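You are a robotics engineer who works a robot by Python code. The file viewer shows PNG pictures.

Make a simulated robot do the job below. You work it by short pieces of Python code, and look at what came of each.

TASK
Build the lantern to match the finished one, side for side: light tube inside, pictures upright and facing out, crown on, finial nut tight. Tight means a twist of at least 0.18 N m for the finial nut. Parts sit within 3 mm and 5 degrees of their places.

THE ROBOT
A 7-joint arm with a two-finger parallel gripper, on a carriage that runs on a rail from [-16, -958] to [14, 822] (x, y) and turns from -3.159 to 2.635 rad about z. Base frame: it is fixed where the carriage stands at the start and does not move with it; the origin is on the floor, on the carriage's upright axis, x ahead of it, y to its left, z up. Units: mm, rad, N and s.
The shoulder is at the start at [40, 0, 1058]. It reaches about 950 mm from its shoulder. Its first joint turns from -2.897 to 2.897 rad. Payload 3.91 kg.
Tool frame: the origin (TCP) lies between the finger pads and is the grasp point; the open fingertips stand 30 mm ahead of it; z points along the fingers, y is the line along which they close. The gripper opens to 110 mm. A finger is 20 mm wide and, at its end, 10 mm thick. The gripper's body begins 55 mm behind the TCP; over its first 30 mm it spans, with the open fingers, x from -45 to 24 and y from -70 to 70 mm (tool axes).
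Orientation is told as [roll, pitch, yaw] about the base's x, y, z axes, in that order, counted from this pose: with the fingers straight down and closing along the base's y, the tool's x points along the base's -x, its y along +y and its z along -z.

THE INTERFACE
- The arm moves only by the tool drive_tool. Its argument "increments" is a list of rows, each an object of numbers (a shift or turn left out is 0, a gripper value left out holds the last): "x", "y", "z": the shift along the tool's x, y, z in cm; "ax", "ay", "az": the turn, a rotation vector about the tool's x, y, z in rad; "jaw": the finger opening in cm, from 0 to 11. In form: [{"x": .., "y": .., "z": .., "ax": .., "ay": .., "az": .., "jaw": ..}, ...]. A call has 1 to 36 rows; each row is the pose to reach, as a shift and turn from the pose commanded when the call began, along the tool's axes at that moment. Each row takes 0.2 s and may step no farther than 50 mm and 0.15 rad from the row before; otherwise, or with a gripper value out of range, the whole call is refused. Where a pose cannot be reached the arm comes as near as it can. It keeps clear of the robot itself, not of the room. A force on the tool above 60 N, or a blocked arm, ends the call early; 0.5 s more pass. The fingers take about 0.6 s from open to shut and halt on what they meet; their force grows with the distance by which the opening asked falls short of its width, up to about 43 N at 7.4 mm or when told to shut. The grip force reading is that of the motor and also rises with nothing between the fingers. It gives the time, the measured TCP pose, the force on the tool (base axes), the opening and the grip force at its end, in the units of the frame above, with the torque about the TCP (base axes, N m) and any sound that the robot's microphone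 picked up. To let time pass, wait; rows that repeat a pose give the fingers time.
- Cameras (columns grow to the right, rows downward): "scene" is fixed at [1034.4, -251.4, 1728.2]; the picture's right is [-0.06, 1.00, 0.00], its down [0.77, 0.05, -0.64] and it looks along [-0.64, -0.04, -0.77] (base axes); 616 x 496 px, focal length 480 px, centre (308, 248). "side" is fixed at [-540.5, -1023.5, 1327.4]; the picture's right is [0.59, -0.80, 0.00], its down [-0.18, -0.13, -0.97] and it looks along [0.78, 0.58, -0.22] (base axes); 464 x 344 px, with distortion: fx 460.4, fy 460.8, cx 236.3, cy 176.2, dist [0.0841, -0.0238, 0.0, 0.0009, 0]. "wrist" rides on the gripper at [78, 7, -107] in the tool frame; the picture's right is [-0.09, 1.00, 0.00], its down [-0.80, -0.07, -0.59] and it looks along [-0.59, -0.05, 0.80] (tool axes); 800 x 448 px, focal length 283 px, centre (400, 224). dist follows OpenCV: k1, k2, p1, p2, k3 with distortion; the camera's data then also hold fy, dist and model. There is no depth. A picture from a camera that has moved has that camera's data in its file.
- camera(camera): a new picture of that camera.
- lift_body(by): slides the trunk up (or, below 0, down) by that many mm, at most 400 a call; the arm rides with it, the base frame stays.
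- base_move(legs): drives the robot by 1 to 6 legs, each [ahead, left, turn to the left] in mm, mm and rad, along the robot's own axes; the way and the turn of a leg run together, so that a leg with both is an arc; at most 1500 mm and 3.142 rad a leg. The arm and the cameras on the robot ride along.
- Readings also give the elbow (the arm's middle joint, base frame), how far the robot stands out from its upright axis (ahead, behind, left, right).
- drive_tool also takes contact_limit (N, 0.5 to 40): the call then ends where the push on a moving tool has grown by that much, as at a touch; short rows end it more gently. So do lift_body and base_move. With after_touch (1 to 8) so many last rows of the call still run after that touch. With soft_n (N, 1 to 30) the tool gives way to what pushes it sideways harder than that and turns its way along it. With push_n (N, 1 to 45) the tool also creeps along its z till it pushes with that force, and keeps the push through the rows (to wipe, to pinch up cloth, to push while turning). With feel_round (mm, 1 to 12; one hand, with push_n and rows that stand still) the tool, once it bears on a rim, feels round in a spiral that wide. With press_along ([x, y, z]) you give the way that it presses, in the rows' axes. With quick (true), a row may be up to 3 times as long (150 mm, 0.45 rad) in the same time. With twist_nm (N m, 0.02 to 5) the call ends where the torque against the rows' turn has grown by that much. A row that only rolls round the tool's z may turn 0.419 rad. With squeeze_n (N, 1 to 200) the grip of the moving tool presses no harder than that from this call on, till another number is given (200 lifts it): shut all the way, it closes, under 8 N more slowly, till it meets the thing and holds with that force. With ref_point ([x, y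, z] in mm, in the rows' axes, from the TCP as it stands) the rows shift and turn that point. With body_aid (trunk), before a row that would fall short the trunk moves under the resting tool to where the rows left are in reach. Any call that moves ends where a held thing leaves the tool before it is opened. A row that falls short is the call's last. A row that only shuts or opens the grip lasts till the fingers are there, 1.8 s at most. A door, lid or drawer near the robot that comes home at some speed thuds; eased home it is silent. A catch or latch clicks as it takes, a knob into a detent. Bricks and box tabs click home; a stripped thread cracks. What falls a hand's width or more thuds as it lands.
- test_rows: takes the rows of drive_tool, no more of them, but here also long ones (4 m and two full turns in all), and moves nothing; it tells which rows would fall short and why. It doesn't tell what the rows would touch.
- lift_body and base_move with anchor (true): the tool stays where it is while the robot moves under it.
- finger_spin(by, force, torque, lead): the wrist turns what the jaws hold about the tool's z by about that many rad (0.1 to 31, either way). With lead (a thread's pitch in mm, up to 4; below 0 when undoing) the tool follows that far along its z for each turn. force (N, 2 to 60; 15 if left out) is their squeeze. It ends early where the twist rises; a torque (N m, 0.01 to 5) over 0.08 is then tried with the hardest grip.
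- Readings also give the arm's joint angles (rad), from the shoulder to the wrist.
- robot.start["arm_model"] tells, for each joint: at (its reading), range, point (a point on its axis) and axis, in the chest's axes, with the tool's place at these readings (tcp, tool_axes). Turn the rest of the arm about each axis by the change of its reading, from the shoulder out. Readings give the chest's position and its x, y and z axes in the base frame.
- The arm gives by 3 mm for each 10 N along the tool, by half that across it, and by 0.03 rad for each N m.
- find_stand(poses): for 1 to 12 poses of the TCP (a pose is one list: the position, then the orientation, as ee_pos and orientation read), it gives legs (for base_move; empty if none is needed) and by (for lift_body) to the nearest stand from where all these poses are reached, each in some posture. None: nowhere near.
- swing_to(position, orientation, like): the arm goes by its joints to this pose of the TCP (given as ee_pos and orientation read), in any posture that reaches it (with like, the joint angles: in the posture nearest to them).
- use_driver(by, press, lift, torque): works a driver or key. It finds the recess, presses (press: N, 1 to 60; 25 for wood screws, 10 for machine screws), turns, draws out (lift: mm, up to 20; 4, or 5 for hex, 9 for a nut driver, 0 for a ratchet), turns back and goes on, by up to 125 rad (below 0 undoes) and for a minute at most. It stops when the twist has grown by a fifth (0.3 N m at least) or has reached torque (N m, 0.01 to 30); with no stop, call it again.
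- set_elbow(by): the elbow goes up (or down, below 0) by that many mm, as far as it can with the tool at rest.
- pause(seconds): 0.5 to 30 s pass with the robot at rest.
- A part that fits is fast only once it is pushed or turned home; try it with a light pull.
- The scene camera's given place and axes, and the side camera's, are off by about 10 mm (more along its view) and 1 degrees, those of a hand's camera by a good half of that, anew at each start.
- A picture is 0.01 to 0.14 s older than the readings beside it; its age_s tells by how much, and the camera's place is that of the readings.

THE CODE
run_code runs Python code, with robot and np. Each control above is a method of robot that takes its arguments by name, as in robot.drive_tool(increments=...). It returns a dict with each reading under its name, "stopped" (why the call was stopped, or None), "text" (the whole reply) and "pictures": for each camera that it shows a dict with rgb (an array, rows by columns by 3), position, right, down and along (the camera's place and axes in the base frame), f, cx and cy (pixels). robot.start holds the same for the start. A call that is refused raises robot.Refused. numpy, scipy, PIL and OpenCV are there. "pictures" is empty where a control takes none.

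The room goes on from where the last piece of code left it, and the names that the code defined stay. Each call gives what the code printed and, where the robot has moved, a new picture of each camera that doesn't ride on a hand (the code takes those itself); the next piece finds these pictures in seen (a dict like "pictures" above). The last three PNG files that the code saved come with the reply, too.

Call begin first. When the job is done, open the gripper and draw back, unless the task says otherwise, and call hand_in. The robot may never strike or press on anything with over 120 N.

Request:
begin()

```text
The code runs in /workdir/runs/start0.
t: 0.0
ee_pos: [192.9, -397.0, 1121.5]
orientation: [0.0, 0.001, 0.0]
force: [0.2, -0.1, 0.3]
wrist_torque: [-0.06, 0.01, -0.02]
finger_gap: 109.9
grip_force: 0.0
joint angles: [1.047, 0.112, -0.171, 1.861, 0.021, 1.171, -1.223]
elbow: [74.2, -73.4, 1431.2]
trunk travel left (down, up): [-503.0, 87.0]
robot x, y, heading: [-1.5, -1.2, -0.001]
stands out: [242.0, 209.0, 1034.0, 1170.0]
chest position: [-1.2, 0.3, 1058.1]
chest axes: [[1.0, 0.0, 0.0], [0.0, 1.0, 0.0], [0.0, 0.0, 1.0]]
at 0 s; pictures: scene, side
```

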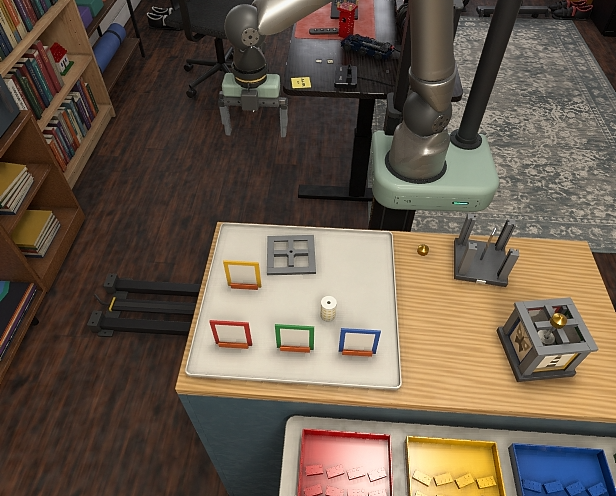

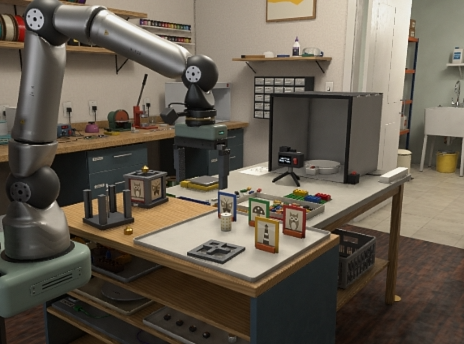

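```python
from PIL import Image
import cv2
s=robot.start
for k,v in s.items():
    if k not in('pictures','text'): print(k,v)
for c,p in s['pictures'].items():
    print(c,{k:v for k,v in p.items() if k!='rgb'})
im=Image.fromarray(s['pictures']['scene']['rgb']).crop((170,200,616,420)).resize((1784,880),Image.LANCZOS); im.save('a.png')
im=Image.fromarray(s['pictures']['side']['rgb']).crop((60,140,360,300)).resize((1800,960),Image.LANCZOS); im.save('b.png')
r=robot.camera(camera='wrist')
print(r['text']); p=r['pictures']['wrist'];print({k:v for k,v in p.items() if k!='rgb'})
Image.fromarray(p['rgb']).save('c.png')
```

```text
stopped None
t 0.0
ee_pos [192.9, -397.0, 1121.5]
orientation [0.0, 0.001, 0.0]
force [0.2, -0.1, 0.3]
wrist_torque [-0.06, 0.01, -0.02]
finger_gap 109.9
grip_force 0.0
joint angles [1.047, 0.112, -0.171, 1.861, 0.021, 1.171, -1.223]
elbow [74.2, -73.4, 1431.2]
trunk travel left (down, up) [-503.0, 87.0]
robot x, y, heading [-1.5, -1.2, -0.001]
stands out [242.0, 209.0, 1034.0, 1170.0]
chest position [-1.2, 0.3, 1058.1]
chest axes [[1.0, 0.0, 0.0], [0.0, 1.0, 0.0], [0.0, 0.0, 1.0]]
arm_model {'at': [1.04667, 0.1117, -0.17052, 1.86122, 0.02059, 1.17042, -1.224], 'range': [[-2.86234, 2.86234], [-1.46608, 2.05949], [-2.56563, 2.56563], [0.03491, 2.56563], [-2.86234, 2.86234], [-2.00713, 2.00713], [-3.00197, 3.00197]], 'point': [[40.0, 0.0, -160.0], [40.0, 0.0, 0.0], [46.4, -11.0, 113.3], [74.2, -71.9, 373.5], [115.9, -185.3, 363.4], [192.5, -397.3, 268.0], [192.6, -397.3, 198.0]], 'axis': [[0.0, 0.0, -1.0], [0.8657, 0.5005, 0.0], [0.0558, -0.0965, 0.9938], [0.9376, 0.3472, -0.0189], [0.3129, -0.8661, -0.3897], [0.9405, 0.3398, 0.0001], [0.0001, 0.0, -1.0]], 'slides': [False, False, False, False, False, False, False], 'tcp': [192.6, -397.3, 63.0], 'tool_axes':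 [[-1.0, 0.0001, -0.0001], [0.0001, 1.0, 0.0], [0.0001, 0.0, -1.0]]}
scene {'position': array([1034.4, -251.4, 1728.2]), 'right': array([-0.0616,  0.9981,  0.    ]), 'down': array([ 0.7692,  0.0475, -0.6373]), 'along': array([-0.6361, -0.0393, -0.7706]), 'f': 480.0, 'cx': 308.0, 'cy': 248.0, 'age_s': 0.03}
wrist {'position': array([ 113. , -390. , 1229.1]), 'right': array([ 8.700e-02,  9.962e-01, -4.000e-04]), 'down': array([ 0.801 , -0.0697,  0.5945]), 'along': array([ 0.5922, -0.052 , -0.8041]), 'f': 283.2, 'cx': 400.0, 'cy': 224.0, 'age_s': 0.017}
side {'position': array([ -540.5, -1023.5,  1327.4]), 'right': array([ 0.5938, -0.8046,  0.    ]), 'down': array([-0.1808, -0.1334, -0.9744]), 'along': array([ 0.7841,  0.5786, -0.2247]), 'f': 460.4, 'cx': 236.3, 'cy': 176.2, 'fy': 460.8, 'dist': array([ 0.0841, -0.0238,  0.    ,  0.0009,  0.    ]), 'model': 'radial', 'age_s': 0.021}
taken
{'position': array([ 113. , -390. , 1229.1]), 'right': array([ 8.700e-02,  9.962e-01, -4.000e-04]), 'down': array([ 0.801 , -0.0697,  0.5945]), 'along': array([ 0.5922, -0.052 , -0.8041]), 'f': 283.2, 'cx': 400.0, 'cy': 224.0, 'age_s': 0.017}
at 0 s; pictures: a.png, b.png, c.png
```

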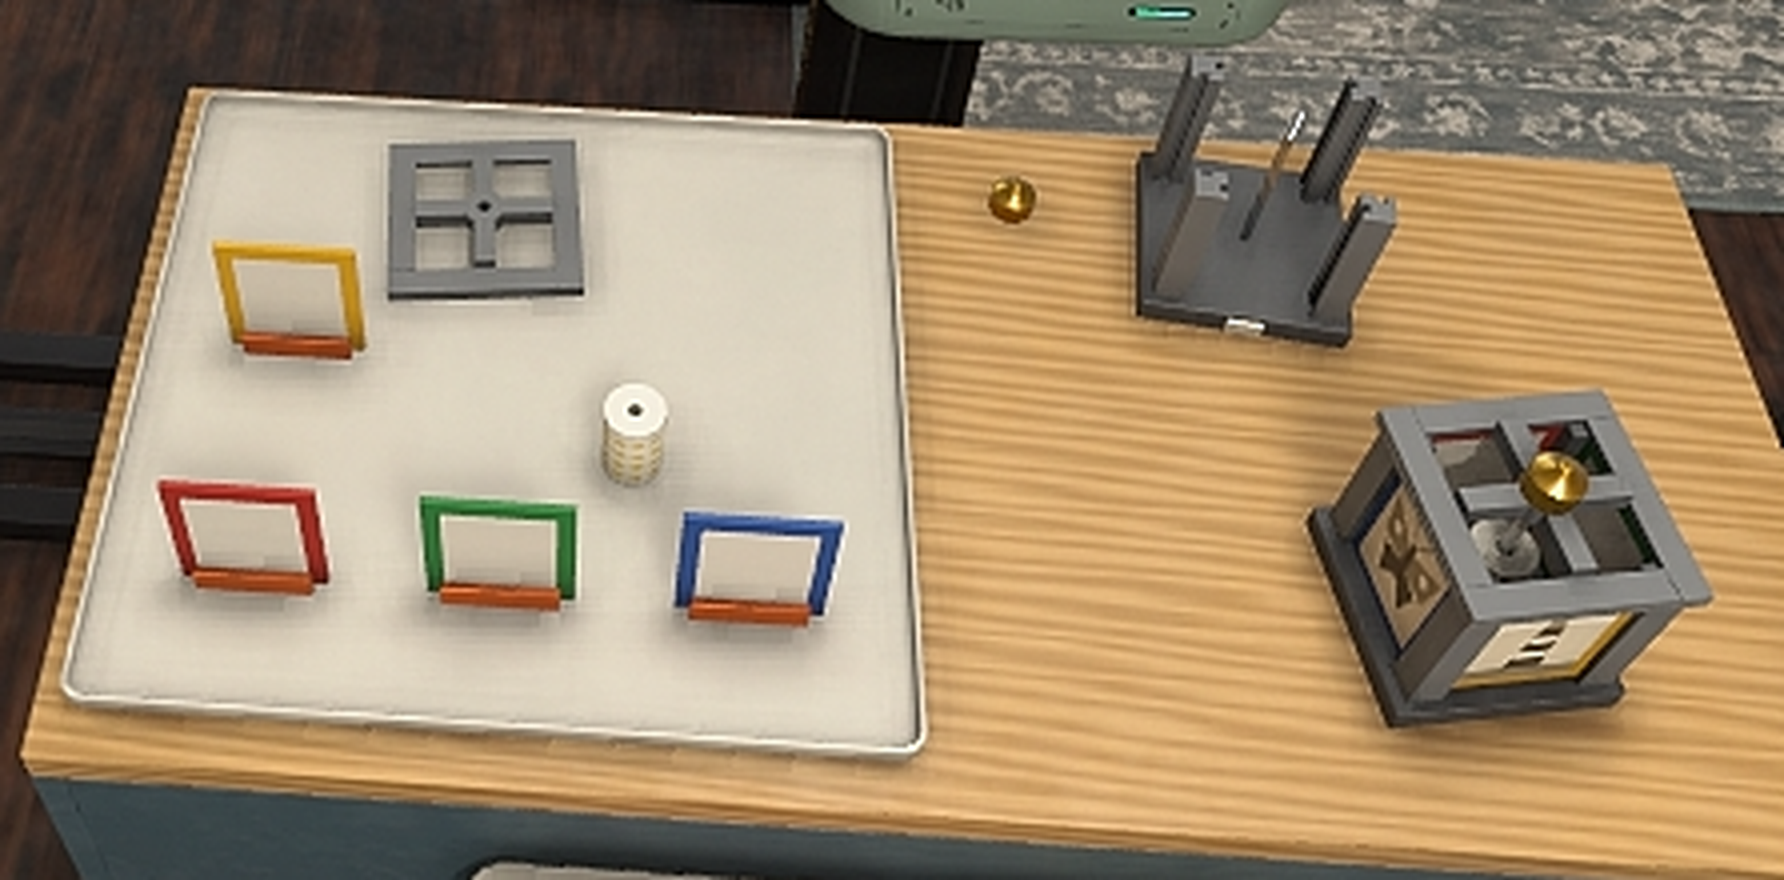

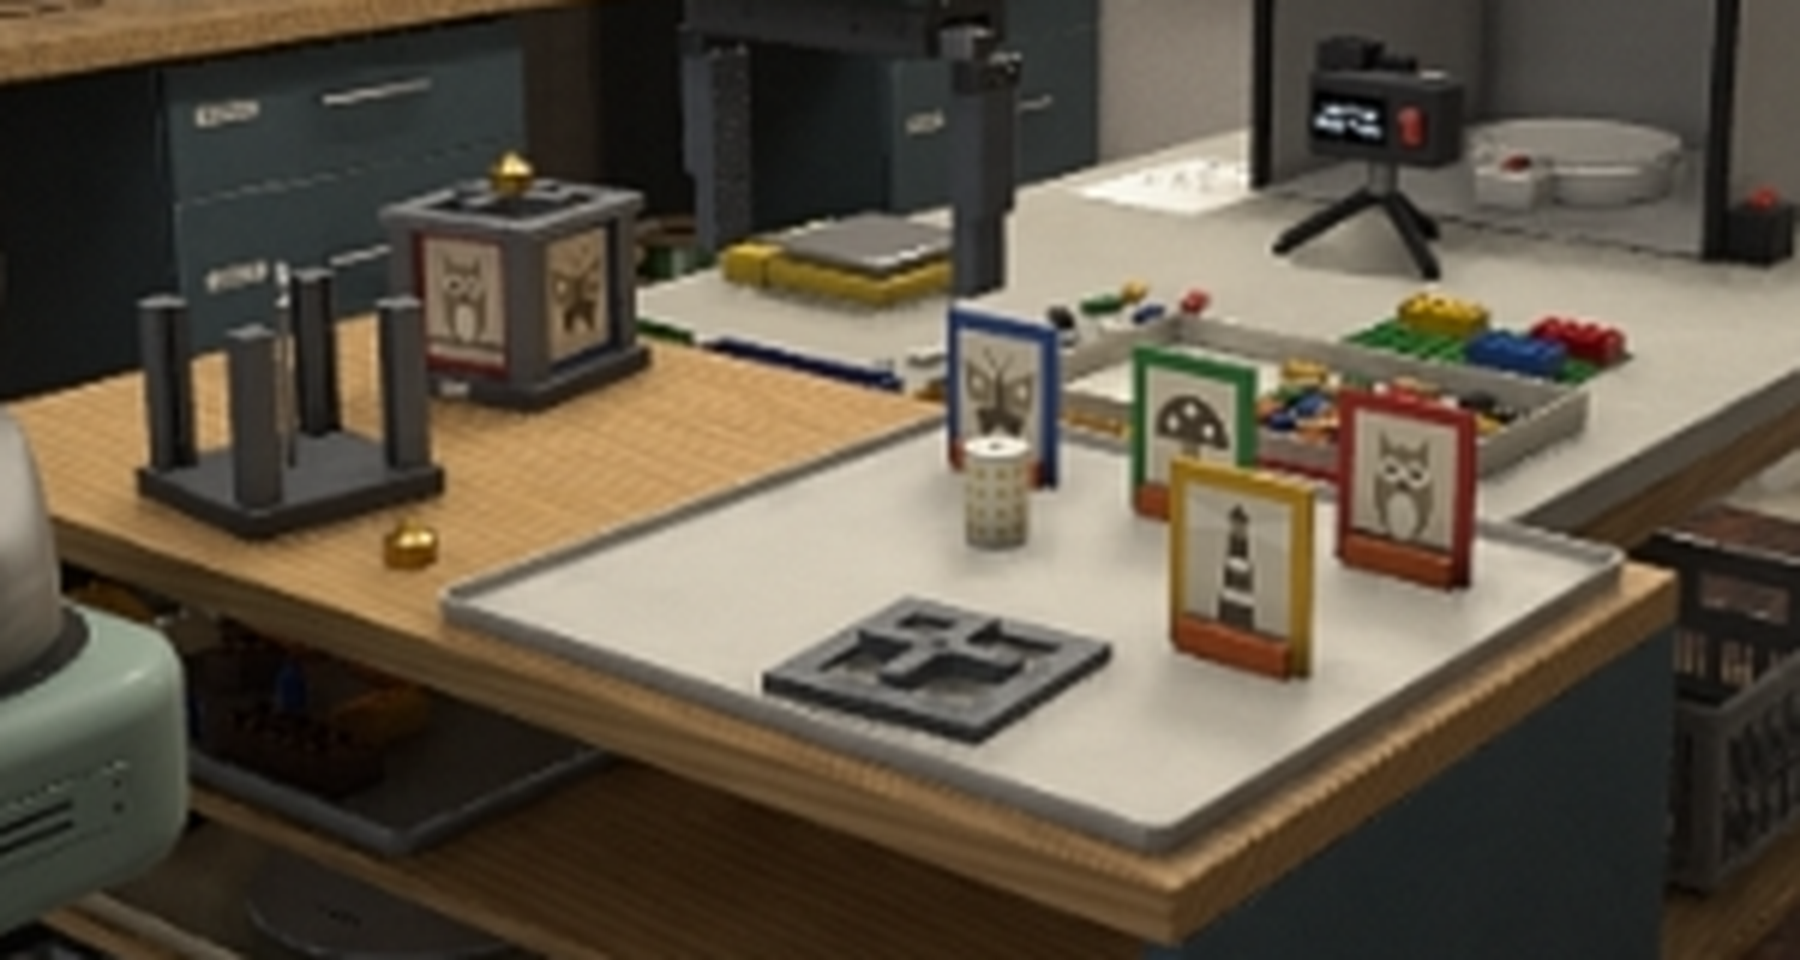

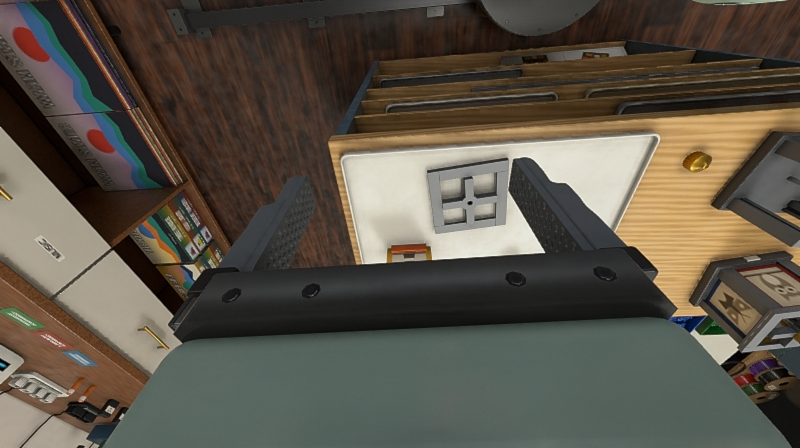

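```python
from scipy.spatial.transform import Rotation as Rot
np.set_printoptions(precision=2,suppress=True,linewidth=150)
R0=np.diag([-1.,1,-1])
def o2R(o): return Rot.from_euler('xyz',o).as_matrix()@R0
def R2o(R): return Rot.from_matrix(R@R0.T).as_euler('xyz')
def camM(p):
    return np.array([p['right'],p['down'],p['along']],float)
def ray(p,uv):
    u,v=uv
    x=(u-p['cx'])/p['f']; y=(v-p['cy'])/p.get('fy',p['f'])
    if 'dist' in p:
        K=np.array([[p['f'],0,p['cx']],[0,p['fy'],p['cy']],[0,0,1]])
        x,y=cv2.undistortPoints(np.array([[[u,v]]],float),K,np.array(p['dist'],float))[0,0]
    d=camM(p).T@np.array([x,y,1]); return np.array(p['position'],float),d/np.linalg.norm(d)
def onz(p,uv,z):
    o,d=ray(p,uv); return o+d*(z-o[2])/d[2]
def tri(obs):
    A=np.zeros((3,3));b=np.zeros(3);rs=[]
    for p,uv in obs:
        o,d=ray(p,uv); M=np.eye(3)-np.outer(d,d);A+=M;b+=M@o;rs.append((o,M))
    X=np.linalg.solve(A,b); return X,np.array([np.linalg.norm(M@(X-o)) for o,M in rs])
def proj(p,X):
    q=(np.atleast_2d(X)-p['position'])@camM(p).T
    x=q[:,0]/q[:,2];y=q[:,1]/q[:,2]
    if 'dist' in p:
        k=p['dist'];r2=x*x+y*y;s=1+k[0]*r2+k[1]*r2*r2
        x,y=x*s+2*k[2]*x*y+k[3]*(r2+2*x*x),y*s+k[2]*(r2+2*y*y)+2*k[3]*x*y
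    return np.c_[p['cx']+p['f']*x,p['cy']+p.get('fy',p['f'])*y]
S0=s['pictures']['scene'];D0=s['pictures']['side'];W0=s['pictures']['wrist']
a=lambda x,y:(170+x/4,200+y/4)
b=lambda x,y:(60+x/6,140+y/6)
for n,(p1,p2) in dict(nut=(a(1012,200),b(411,545)),tubetop=(a(635,409),b(997,447)),finial=(a(1555,482),b(512,175)),corner=(a(190,88),b(1175,885)),corner2=(a(22,757),b(1675,572)),rodtop=(a(1302,112),b(283,265)),crown=(a(484,206),b(937,641)),
  yL=(a(213,241),b(1313,487)),yR=(a(356,250),b(1172,457)),rL=(a(160,481),b(1476,410)),rR=(a(315,488),b(1340,390)),gL=(a(420,496),b(1255,367)),gR=(a(577,503),b(1133,347)),bL=(a(684,512),b(1058,324)),bR=(a(843,521),b(948,307))).items():
    print(n,*tri([(S0,p1),(D0,p2)]))
```

```text
nut [303.22 -20.92 865.66] [9.08 9.08]
tubetop [ 491.57 -235.19  908.97] [8.95 8.95]
finial [553.24 176.24 981.55] [6.41 6.41]
corner [ 241.59 -513.44  860.1 ] [11.44 11.44]
corner2 [ 672.76 -515.03  856.15] [10.92 10.92]
rodtop [332.32 104.39 981.51] [6.73 6.73]
crown [ 336.82 -324.31  877.76] [11.06 11.06]
yL [ 429.88 -454.68  950.32] [10.25 10.25]
yR [ 429.66 -381.59  948.86] [9.54 9.54]
rL [ 573.99 -454.75  950.15] [9.61 9.61]
rR [ 570.93 -383.05  947.01] [9.24 9.24]
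gL [ 572.92 -333.44  948.95] [9.23 9.23]
gR [ 570.84 -260.94  946.95] [8.59 8.59]
bL [ 573.98 -211.28  949.87] [8.57 8.57]
bR [ 572.9  -138.26  947.4 ] [7.87 7.87]
at 0 s; pictures: none, as the robot has not moved
```

```python
ST={'r':robot.camera(camera='wrist')}
print([k for k in ST['r'].keys()])
def upd(r):
    if 'ee_pos' in r: ST['last']=r
    return r
ST['last']=s
def pose():
    r=ST['last']; return np.array(r['ee_pos'],float),o2R(r['orientation'])
def brief(r):
    print('t',r.get('t'),'pos',r['ee_pos'],'ori',r['orientation'],'F',r['force'],'T',r['wrist_torque'],'gap',r['finger_gap'],'gf',r['grip_force'],'stop',r['stopped'])
    if 'sound' in r['text'] or 'short' in r['text']: print(r['text'])
def rows_to(p0,Ra,p1,Rb,step=30,astep=0.12,jaw=None,ease=True):
    d=Ra.T@(np.array(p1,float)-p0); w=Rot.from_matrix(Ra.T@Rb).as_rotvec()
    n=max(np.linalg.norm(d)/step,np.linalg.norm(w)/astep)
    n=int(np.ceil(n))
    n=max(n,1)
    if ease and n>=2:
        wt=np.r_[0.4,np.ones(n),0.4]
    else: wt=np.ones(n)
    fr=np.cumsum(wt)/wt.sum()
    rows=[]
    for f in fr:
        row=dict(x=d[0]*f/10,y=d[1]*f/10,z=d[2]*f/10,ax=w[0]*f,ay=w[1]*f,az=w[2]*f)
        row={k:float(v) for k,v in row.items()}
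        if jaw is not None: row['jaw']=jaw/10
        rows.append(row)
    return rows
def goto(p,o=None,step=30,astep=0.12,jaw=None,quiet=False,test=True,**kw):
    p0,Ra=pose()
    Rb=Ra if o is None else (o2R(o) if np.ndim(o)==1 else o)
    p=np.array(p,float)
    rows=rows_to(p0,Ra,p,Rb,step,astep,jaw)
    if len(rows)>36:
        Rm=Ra@Rot.from_rotvec(Rot.from_matrix(Ra.T@Rb).as_rotvec()/2).as_matrix()
        r=goto((p0+p)/2,Rm,step,astep,jaw,True,test,**kw)
        if r['stopped']: return r
        return goto(p,Rb,step,astep,jaw,quiet,test,**kw)
    r=upd(robot.drive_tool(increments=rows,**kw))
    if not quiet or r['stopped']: brief(r)
    return r
VIEWS={}
def snap(name,scale=2,crop=None):
    r=robot.camera(camera='wrist'); p=dict(r['pictures']['wrist']); p['tcp']=pose()
    VIEWS[name]=p
    show(name,scale,crop); return p
def show(name,scale=2,crop=None,fn=None):
    im=Image.fromarray(VIEWS[name]['rgb'])
    if crop is None: crop=(0,0,800,290)
    im=im.crop(crop); im=im.resize((int(im.width*scale),int(im.height*scale)),Image.LANCZOS); im.save(fn or name+'.png')
p0,Ra=pose()
print(robot.test_rows(increments=rows_to(p0,Ra,[420,-300,1060],o2R([0,0,0])))['text'])
r=goto([420,-300,1060],[0,0,0]); print(r['text'])
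snap('v1');
```

```text
['stopped', 'text', 'taken', 'pictures']
every row is in reach
t 2.7 pos [419.8, -297.7, 1058.4] ori [0.0, 0.003, 0.0] F [0.7, -0.5, -0.6] T [0.0, 0.03, 0.0] gap 109.9 gf 0.0 stop None
t: 2.7
ee_pos: [419.8, -297.7, 1058.4]
orientation: [0.0, 0.003, 0.0]
force: [0.7, -0.5, -0.6]
wrist_torque: [0.0, 0.03, 0.0]
finger_gap: 109.9
grip_force: 0.0
joint angles: [0.677, 0.311, 0.014, 1.775, -0.005, 1.056, -0.661]
elbow: [158.8, -96.6, 1407.7]
joints allow a turn about the tool's z of: [4.538, -3.316]
trunk travel left (down, up): [-503.0, 87.0]
robot x, y, heading: [-1.5, -1.2, -0.001]
stands out: [478.0, 209.0, 1034.0, 1170.0]
chest position: [-1.2, 0.3, 1058.1]
chest axes: [[1.0, 0.0, 0.0001], [0.0, 1.0, 0.0], [-0.0001, 0.0, 1.0]]
at 3 s; pictures: scene, side, v1.png
```

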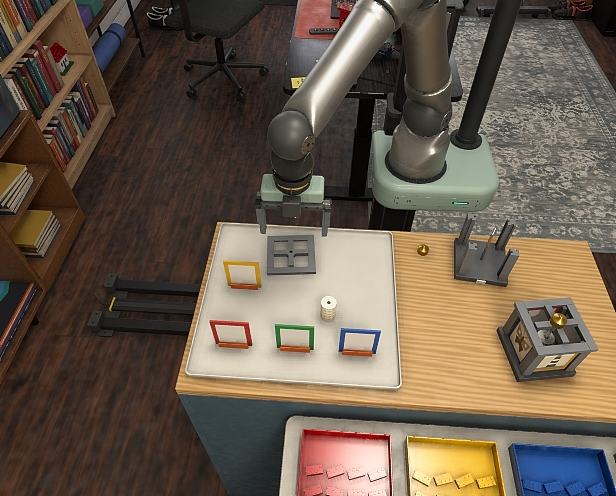

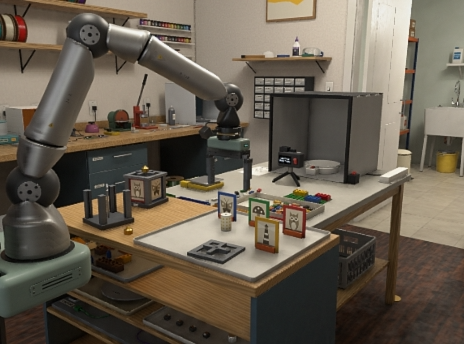

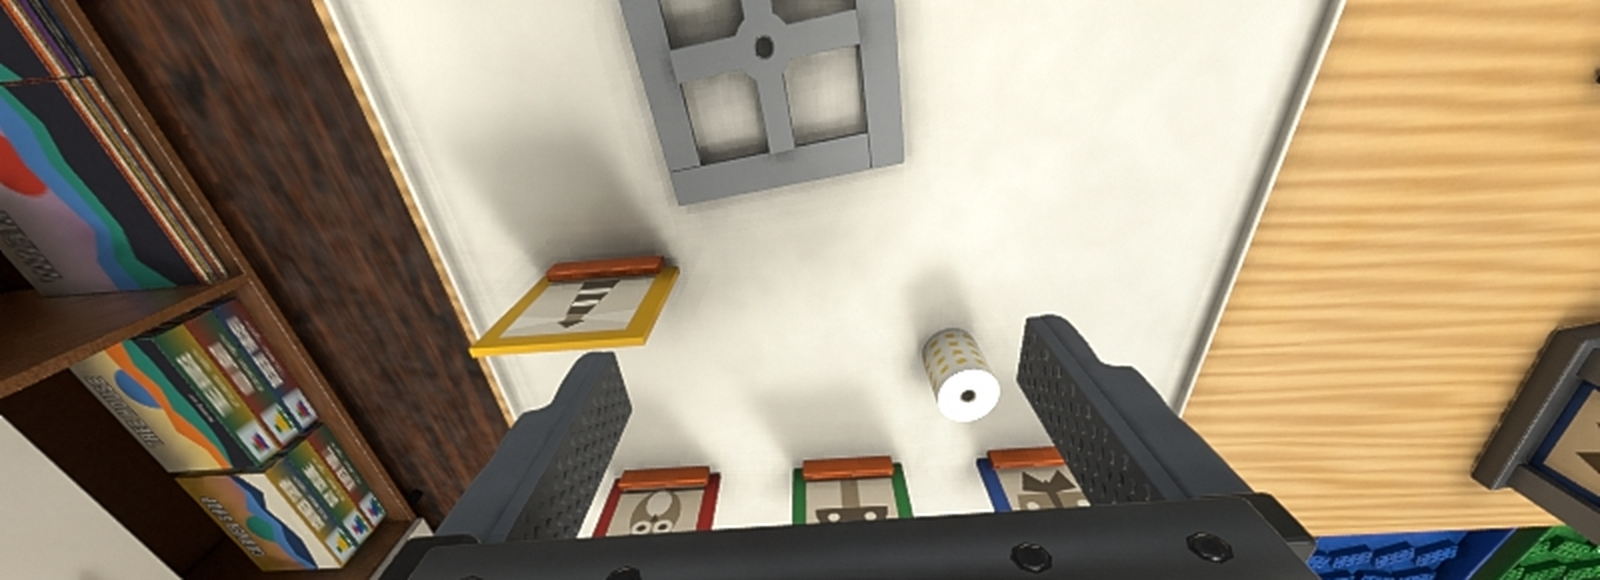

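```python
goto([540,-300,1040],[0,0,0]); snap('v2')
goto([520,20,1080],[0,0,0]); snap('v3')
goto([500,176,1080],[0,0,0]); snap('v4');
```

```text
t 4.5 pos [538.8, -306.3, 1042.3] ori [0.0, 0.003, 0.0] F [-0.6, -0.7, 0.1] T [0.01, 0.02, -0.01] gap 109.9 gf 0.0 stop None
t 7.5 pos [519.8, 25.1, 1081.2] ori [-0.002, -0.012, -0.001] F [-1.0, 0.0, 0.8] T [0.0, -0.07, 0.01] gap 109.9 gf 0.1 stop None
t 9.6 pos [500.6, 174.8, 1079.3] ori [-0.002, 0.004, 0.001] F [0.0, -0.6, 1.0] T [-0.03, 0.02, -0.03] gap 109.9 gf 0.0 stop None
at 10 s; pictures: scene, side, v2.png, v3.png, v4.png
```

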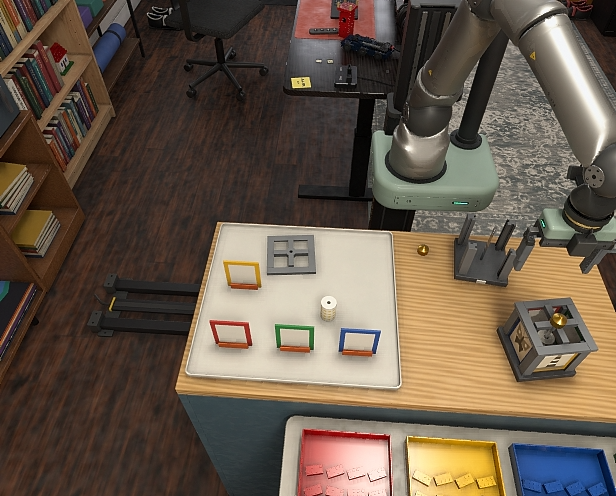

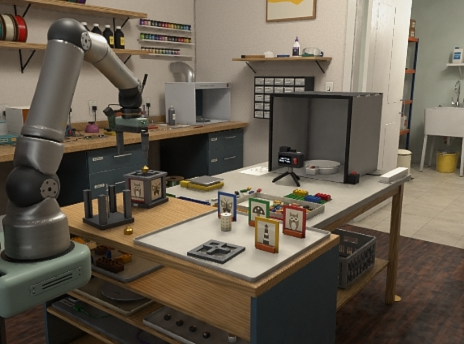

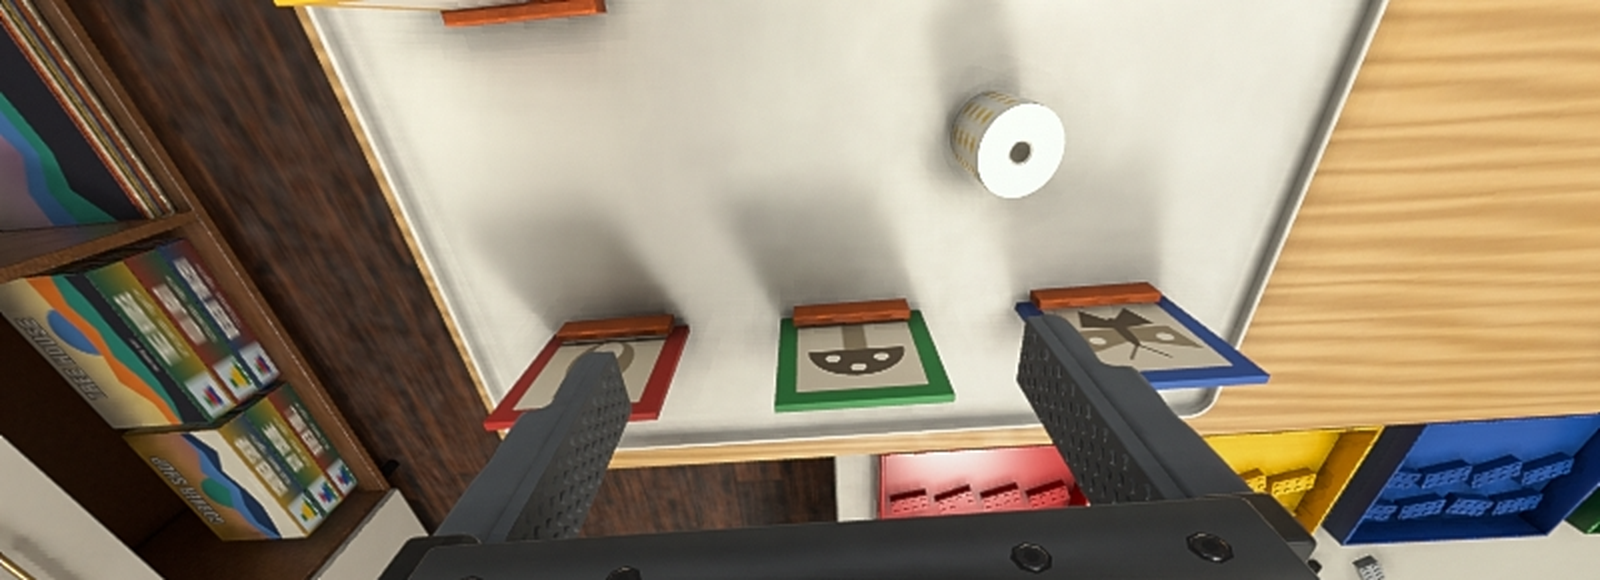

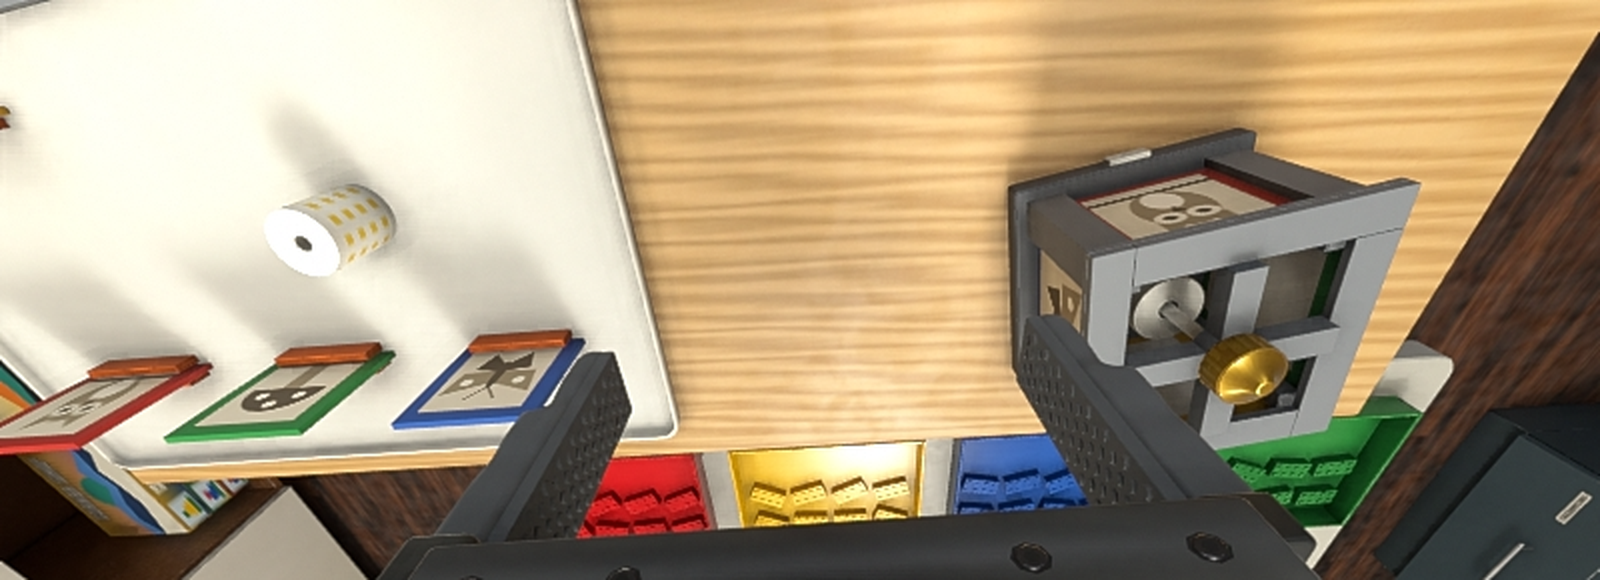

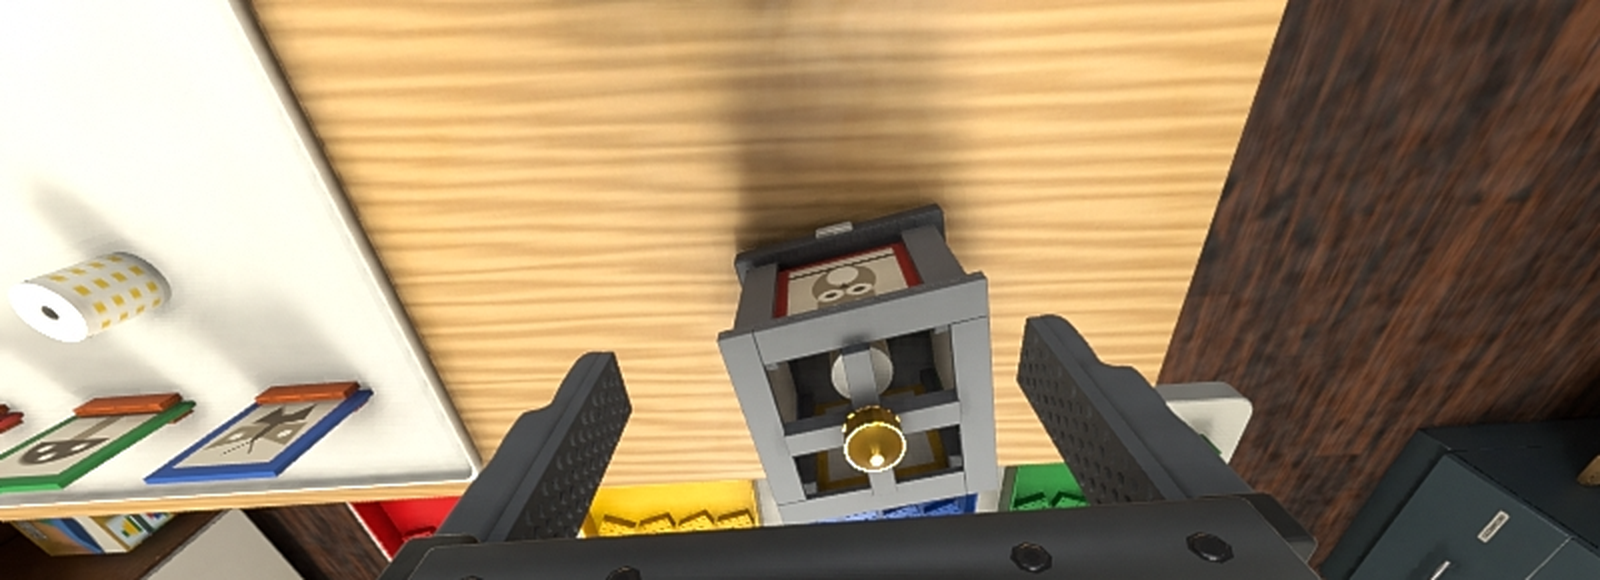

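```python
r=upd(robot.pause(seconds=1)); brief(r)
r=upd(robot.pause(seconds=1)); brief(r)
meas=[(s['ee_pos'],s['orientation'])]+[(VIEWS[k]['tcp'][0],R2o(VIEWS[k]['tcp'][1])) for k in ['v1','v2','v3']]
tg=[[420,-300,1060],[540,-300,1040],[520,20,1080],[500,176,1080]]
cp=np.array(s['ee_pos']);cR=o2R([0,0,0])
for (mp,mo),t in zip(meas,tg):
    Rm=o2R(mo); d=Rm.T@(np.array(t)-mp); dR=Rm.T@o2R([0,0,0])
    cp=cp+cR@d; cR=cR@dR; print(cp,R2o(cR)*1000)
for k in VIEWS:
    p=VIEWS[k]; tp,tR=p['tcp']; print(k,tR.T@(p['position']-tp),(tR.T@camM(p).T).T.round(4).tolist(),p['age_s'])
```

```text
t 10.6 pos [501.0, 174.7, 1079.1] ori [-0.002, 0.004, 0.001] F [-0.3, 0.4, -0.2] T [0.0, 0.01, 0.0] gap 109.9 gf 0.1 stop None
t 11.6 pos [501.0, 174.7, 1079.1] ori [-0.002, 0.004, 0.001] F [-0.8, 0.5, 0.4] T [-0.02, -0.02, -0.03] gap 109.9 gf 0.1 stop None
[ 420.06 -300.   1060.23] [ 0. -1.  0.]
[ 540.33 -302.3  1042.31] [ 0. -4.  0.]
[ 521.27   24.   1079.88] [ 0. -7.  0.]
[ 501.31  174.88 1079.08] [2.   5.   1.02]
v1 [  78.62    6.4  -108.16] [[-0.0891, 0.996, 0.0001], [-0.8, -0.0715, -0.5957], [-0.5934, -0.0532, 0.8031]] 0.015
v2 [  79.02    7.3  -106.56] [[-0.0872, 0.9962, -0.0004], [-0.8, -0.0702, -0.5958], [-0.5936, -0.0516, 0.803]] 0.023
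v3 [  77.53    4.51 -107.05] [[-0.0879, 0.9962, 0.0014], [-0.8025, -0.07, -0.5924], [-0.59, -0.0532, 0.8056]] 0.02
v4 [  78.43    6.66 -108.2 ] [[-0.0907, 0.9959, -0.0024], [-0.8016, -0.0744, -0.5932], [-0.5909, -0.052, 0.805]] 0.035
at 12 s; pictures: scene, side
```

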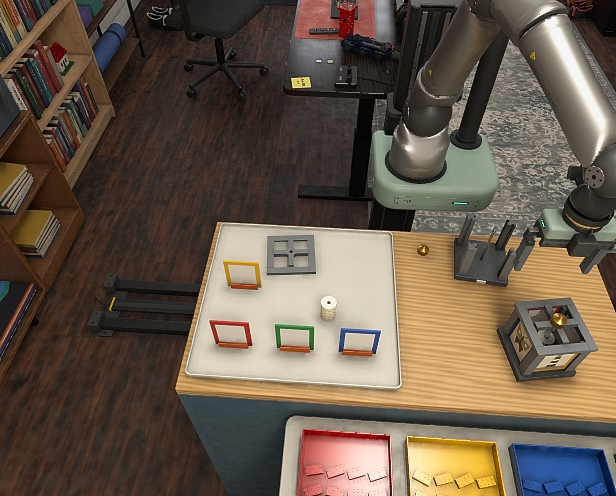

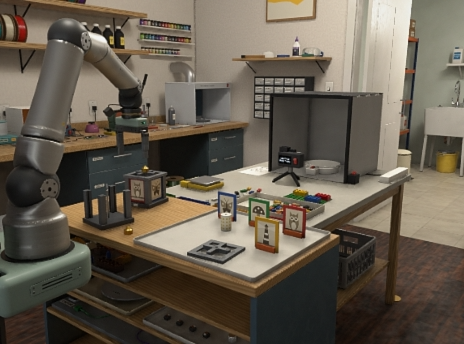

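```python
ST['cp']=cp.copy();ST['cR']=cR.copy()
def cmd(): return ST['cp'].copy(),ST['cR'].copy()
def resync():
    r=upd(robot.pause(seconds=0.5)); ST['cp'],ST['cR']=pose(); return r
def settle(t=0.6,quiet=True):
    r=upd(robot.pause(seconds=t))
    if not quiet: brief(r)
    return r
def goto(p,o=None,step=30,astep=0.12,jaw=None,quiet=False,hold=0,**kw):
    p0,Ra=cmd()
    Rb=Ra if o is None else (o2R(o) if np.ndim(o)==1 else o)
    p=np.array(p,float)
    rows=rows_to(p0,Ra,p,Rb,step,astep,jaw)
    rows+= [rows[-1]]*hold
    if len(rows)>36:
        Rm=Ra@Rot.from_rotvec(Rot.from_matrix(Ra.T@Rb).as_rotvec()/2).as_matrix()
        r=goto((p0+p)/2,Rm,step,astep,jaw,True,0,**kw)
        if r['stopped']: return r
        return goto(p,Rb,step,astep,jaw,quiet,hold,**kw)
    t=robot.test_rows(increments=rows)['text']
    if 'every row is in reach' not in t: raise RuntimeError(t)
    r=upd(robot.drive_tool(increments=rows,**kw))
    if r['stopped']:
        ST['cp'],ST['cR']=pose(); print(r['text'])
    else:
        ST['cp'],ST['cR']=p,Rb
        if not quiet: brief(r)
    return r
def snap(name,scale=2,crop=None,wait=0.7):
    if wait: settle(wait)
    r=robot.camera(camera='wrist'); p=dict(r['pictures']['wrist']); p['tcp']=pose(); p['gap']=ST['last']['finger_gap']
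    VIEWS[name]=p
    print(name,'tcp',p['tcp'][0],'ori',ST['last']['orientation'],'err',p['tcp'][0]-ST['cp'],Rot.from_matrix(p['tcp'][1]@ST['cR'].T).as_rotvec()*1000)
    show(name,scale,crop); return p
goto([530,290,1080],[0,0,-0.9]); snap('v5')
goto([380,104,1070],[0,0,0]); snap('v6')
goto([330,60,1060],[0,0,0]); snap('v7');
```

```text
t 14.0 pos [529.1, 290.3, 1080.2] ori [-0.003, -0.002, -0.897] F [0.7, -0.1, -0.2] T [-0.01, -0.03, -0.02] gap 109.9 gf 0.0 stop None
v5 tcp [ 529.3  290.2 1080.1] ori [-0.002, -0.001, -0.894] err [-0.7  0.2  0.1] [-2.03  0.94  6.  ]
t 17.1 pos [378.6, 103.4, 1070.3] ori [0.003, -0.001, -0.004] F [0.3, 0.7, -0.8] T [0.0, -0.01, -0.03] gap 109.9 gf 0.1 stop None
v6 tcp [ 378.8  103.5 1070.3] ori [0.003, -0.001, -0.005] err [-1.2 -0.5  0.3] [ 3.   -1.01 -5.  ]
t 19.2 pos [330.7, 59.2, 1060.1] ori [0.003, -0.001, -0.005] F [0.0, -0.5, -0.1] T [-0.01, -0.01, 0.01] gap 109.9 gf 0.0 stop None
v7 tcp [ 330.4   59.1 1060. ] ori [0.003, -0.001, -0.005] err [ 0.4 -0.9  0. ] [ 3.   -1.01 -5.  ]
at 20 s; pictures: scene, side, v5.png, v6.png, v7.png
```

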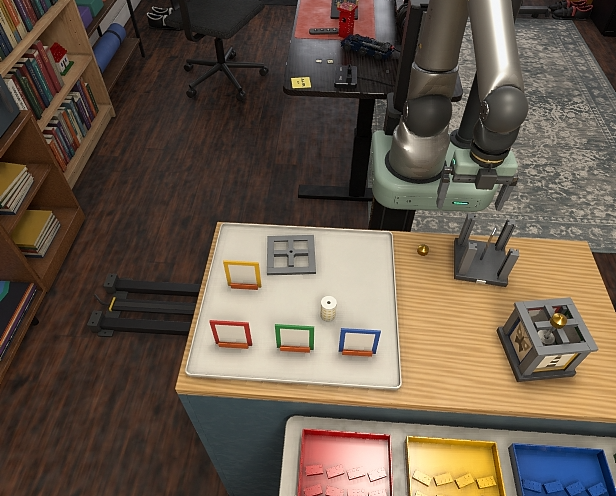

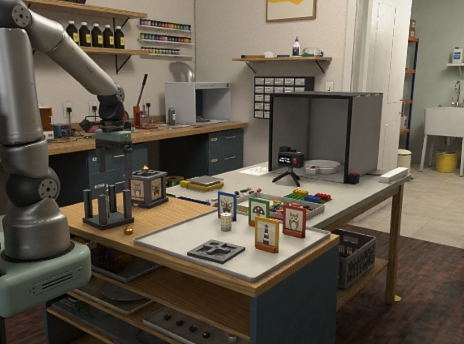

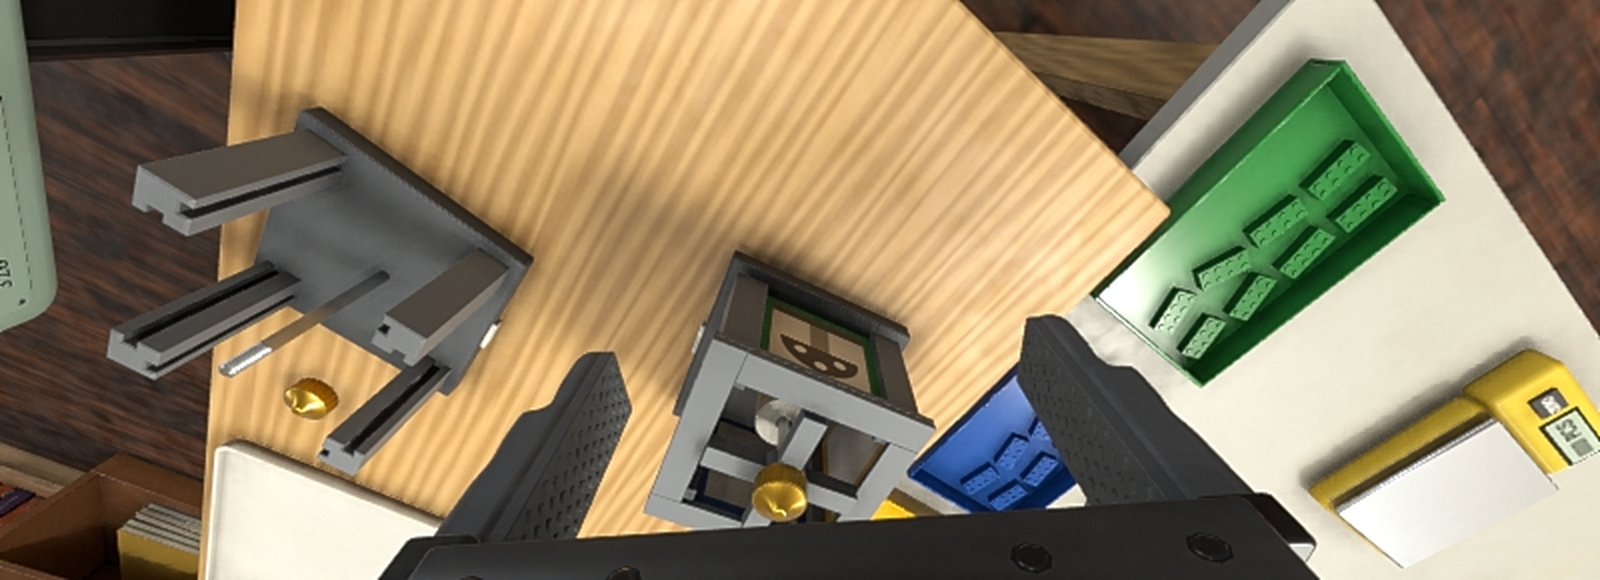

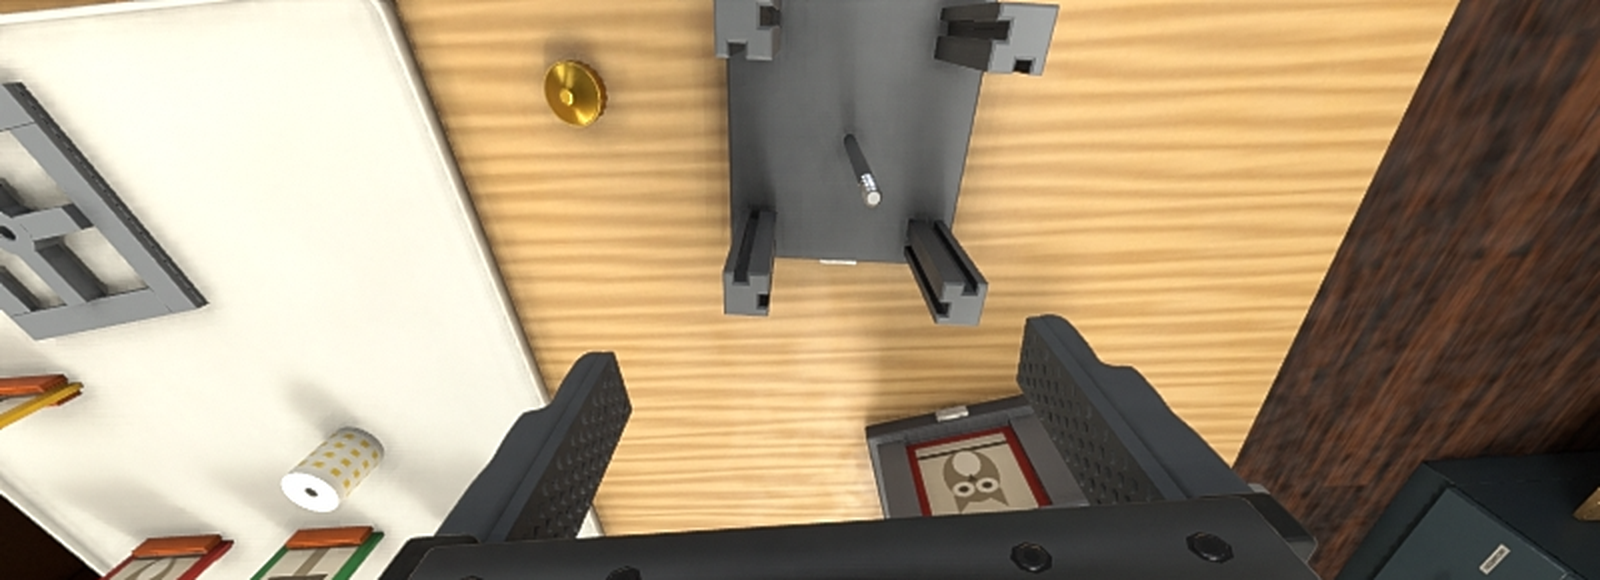

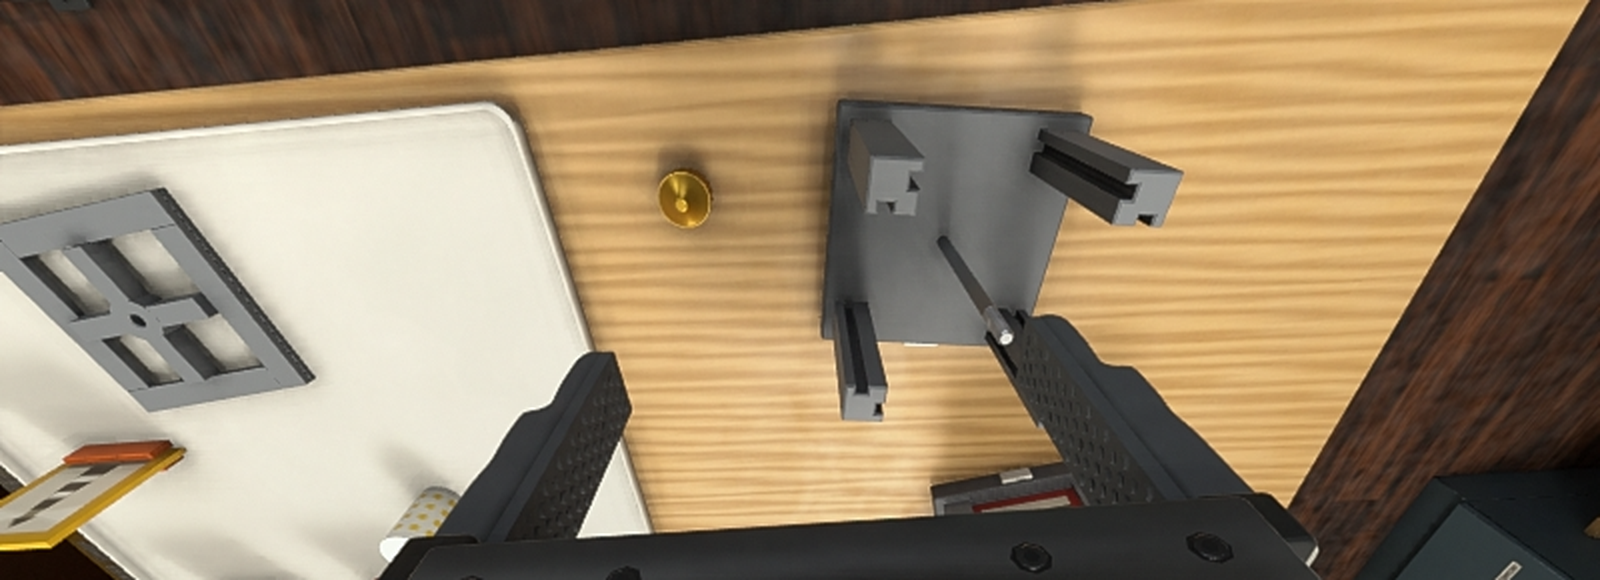

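```python
C=np.array([335,98,0])
def viewpose(c,yaw,z,back=0,pitch=0):
    R=Rot.from_euler('z',yaw).as_matrix()@Rot.from_euler('y',pitch).as_matrix()@R0
    return np.array([c[0]-back*np.cos(yaw),c[1]-back*np.sin(yaw),z]),R
goto(*viewpose(C,0.13,1035,0)); snap('b0')
goto(*viewpose(C,0.9,1045,0)); snap('b1')
r=goto(*viewpose(C,1.70,1035,0)); snap('b2'); print(r['joint angles'])
goto(*viewpose(C,-0.7,1045,0)); snap('b3')
r=goto(*viewpose(C,-1.44,1035,0)); snap('b4'); print(r['joint angles'])
show('b0');show('b2');show('b4')
```

```text
t 21.1 pos [334.9, 96.7, 1034.4] ori [0.0, 0.001, 0.129] F [-0.3, -0.4, 0.4] T [0.0, 0.01, 0.01] gap 109.9 gf 0.1 stop None
b0 tcp [ 335.    96.4 1034.6] ori [0.003, 0.003, 0.127] err [ 0.  -1.6 -0.4] [ 2.59  3.36 -3.  ]
t 23.8 pos [334.9, 98.3, 1044.0] ori [0.003, 0.002, 0.896] F [0.8, -0.5, 0.5] T [0.02, 0.0, 0.01] gap 109.9 gf 0.0 stop None
b1 tcp [ 335.    98.2 1044. ] ori [0.0, 0.002, 0.896] err [ 0.   0.2 -1. ] [-1.56  1.25 -4.  ]
t 26.7 pos [334.8, 99.0, 1035.2] ori [0.004, 0.004, 1.703] F [0.3, -0.3, -0.1] T [0.0, -0.02, 0.01] gap 109.9 gf 0.1 stop None
b2 tcp [ 334.7   98.8 1035.3] ori [0.004, 0.004, 1.703] err [-0.3  0.8  0.3] [-4.49  3.44  2.99]
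[-0.236, -0.072, 0.082, 2.335, 0.007, 0.883, -1.389]
t 32.1 pos [334.3, 96.3, 1045.3] ori [-0.001, 0.0, -0.701] F [1.1, 1.0, -0.7] T [-0.01, -0.02, -0.03] gap 109.9 gf 0.1 stop None
b3 tcp [ 334.4   96.4 1045.3] ori [-0.001, -0.001, -0.698] err [-0.6 -1.6  0.3] [-1.41 -0.12  2.  ]
t 35.1 pos [334.9, 98.5, 1033.9] ori [-0.005, 0.0, -1.443] F [0.2, -0.6, -0.1] T [0.0, 0.0, 0.0] gap 109.9 gf 0.0 stop None
b4 tcp [ 335.4   98.5 1034. ] ori [-0.002, 0.001, -1.442] err [ 0.4  0.5 -1. ] [ 0.73  2.11 -2.  ]
[-0.052, -0.077, 0.258, 2.339, 0.024, 0.88, 1.738]
at 36 s; pictures: scene, side, b0.png, b2.png, b4.png
```

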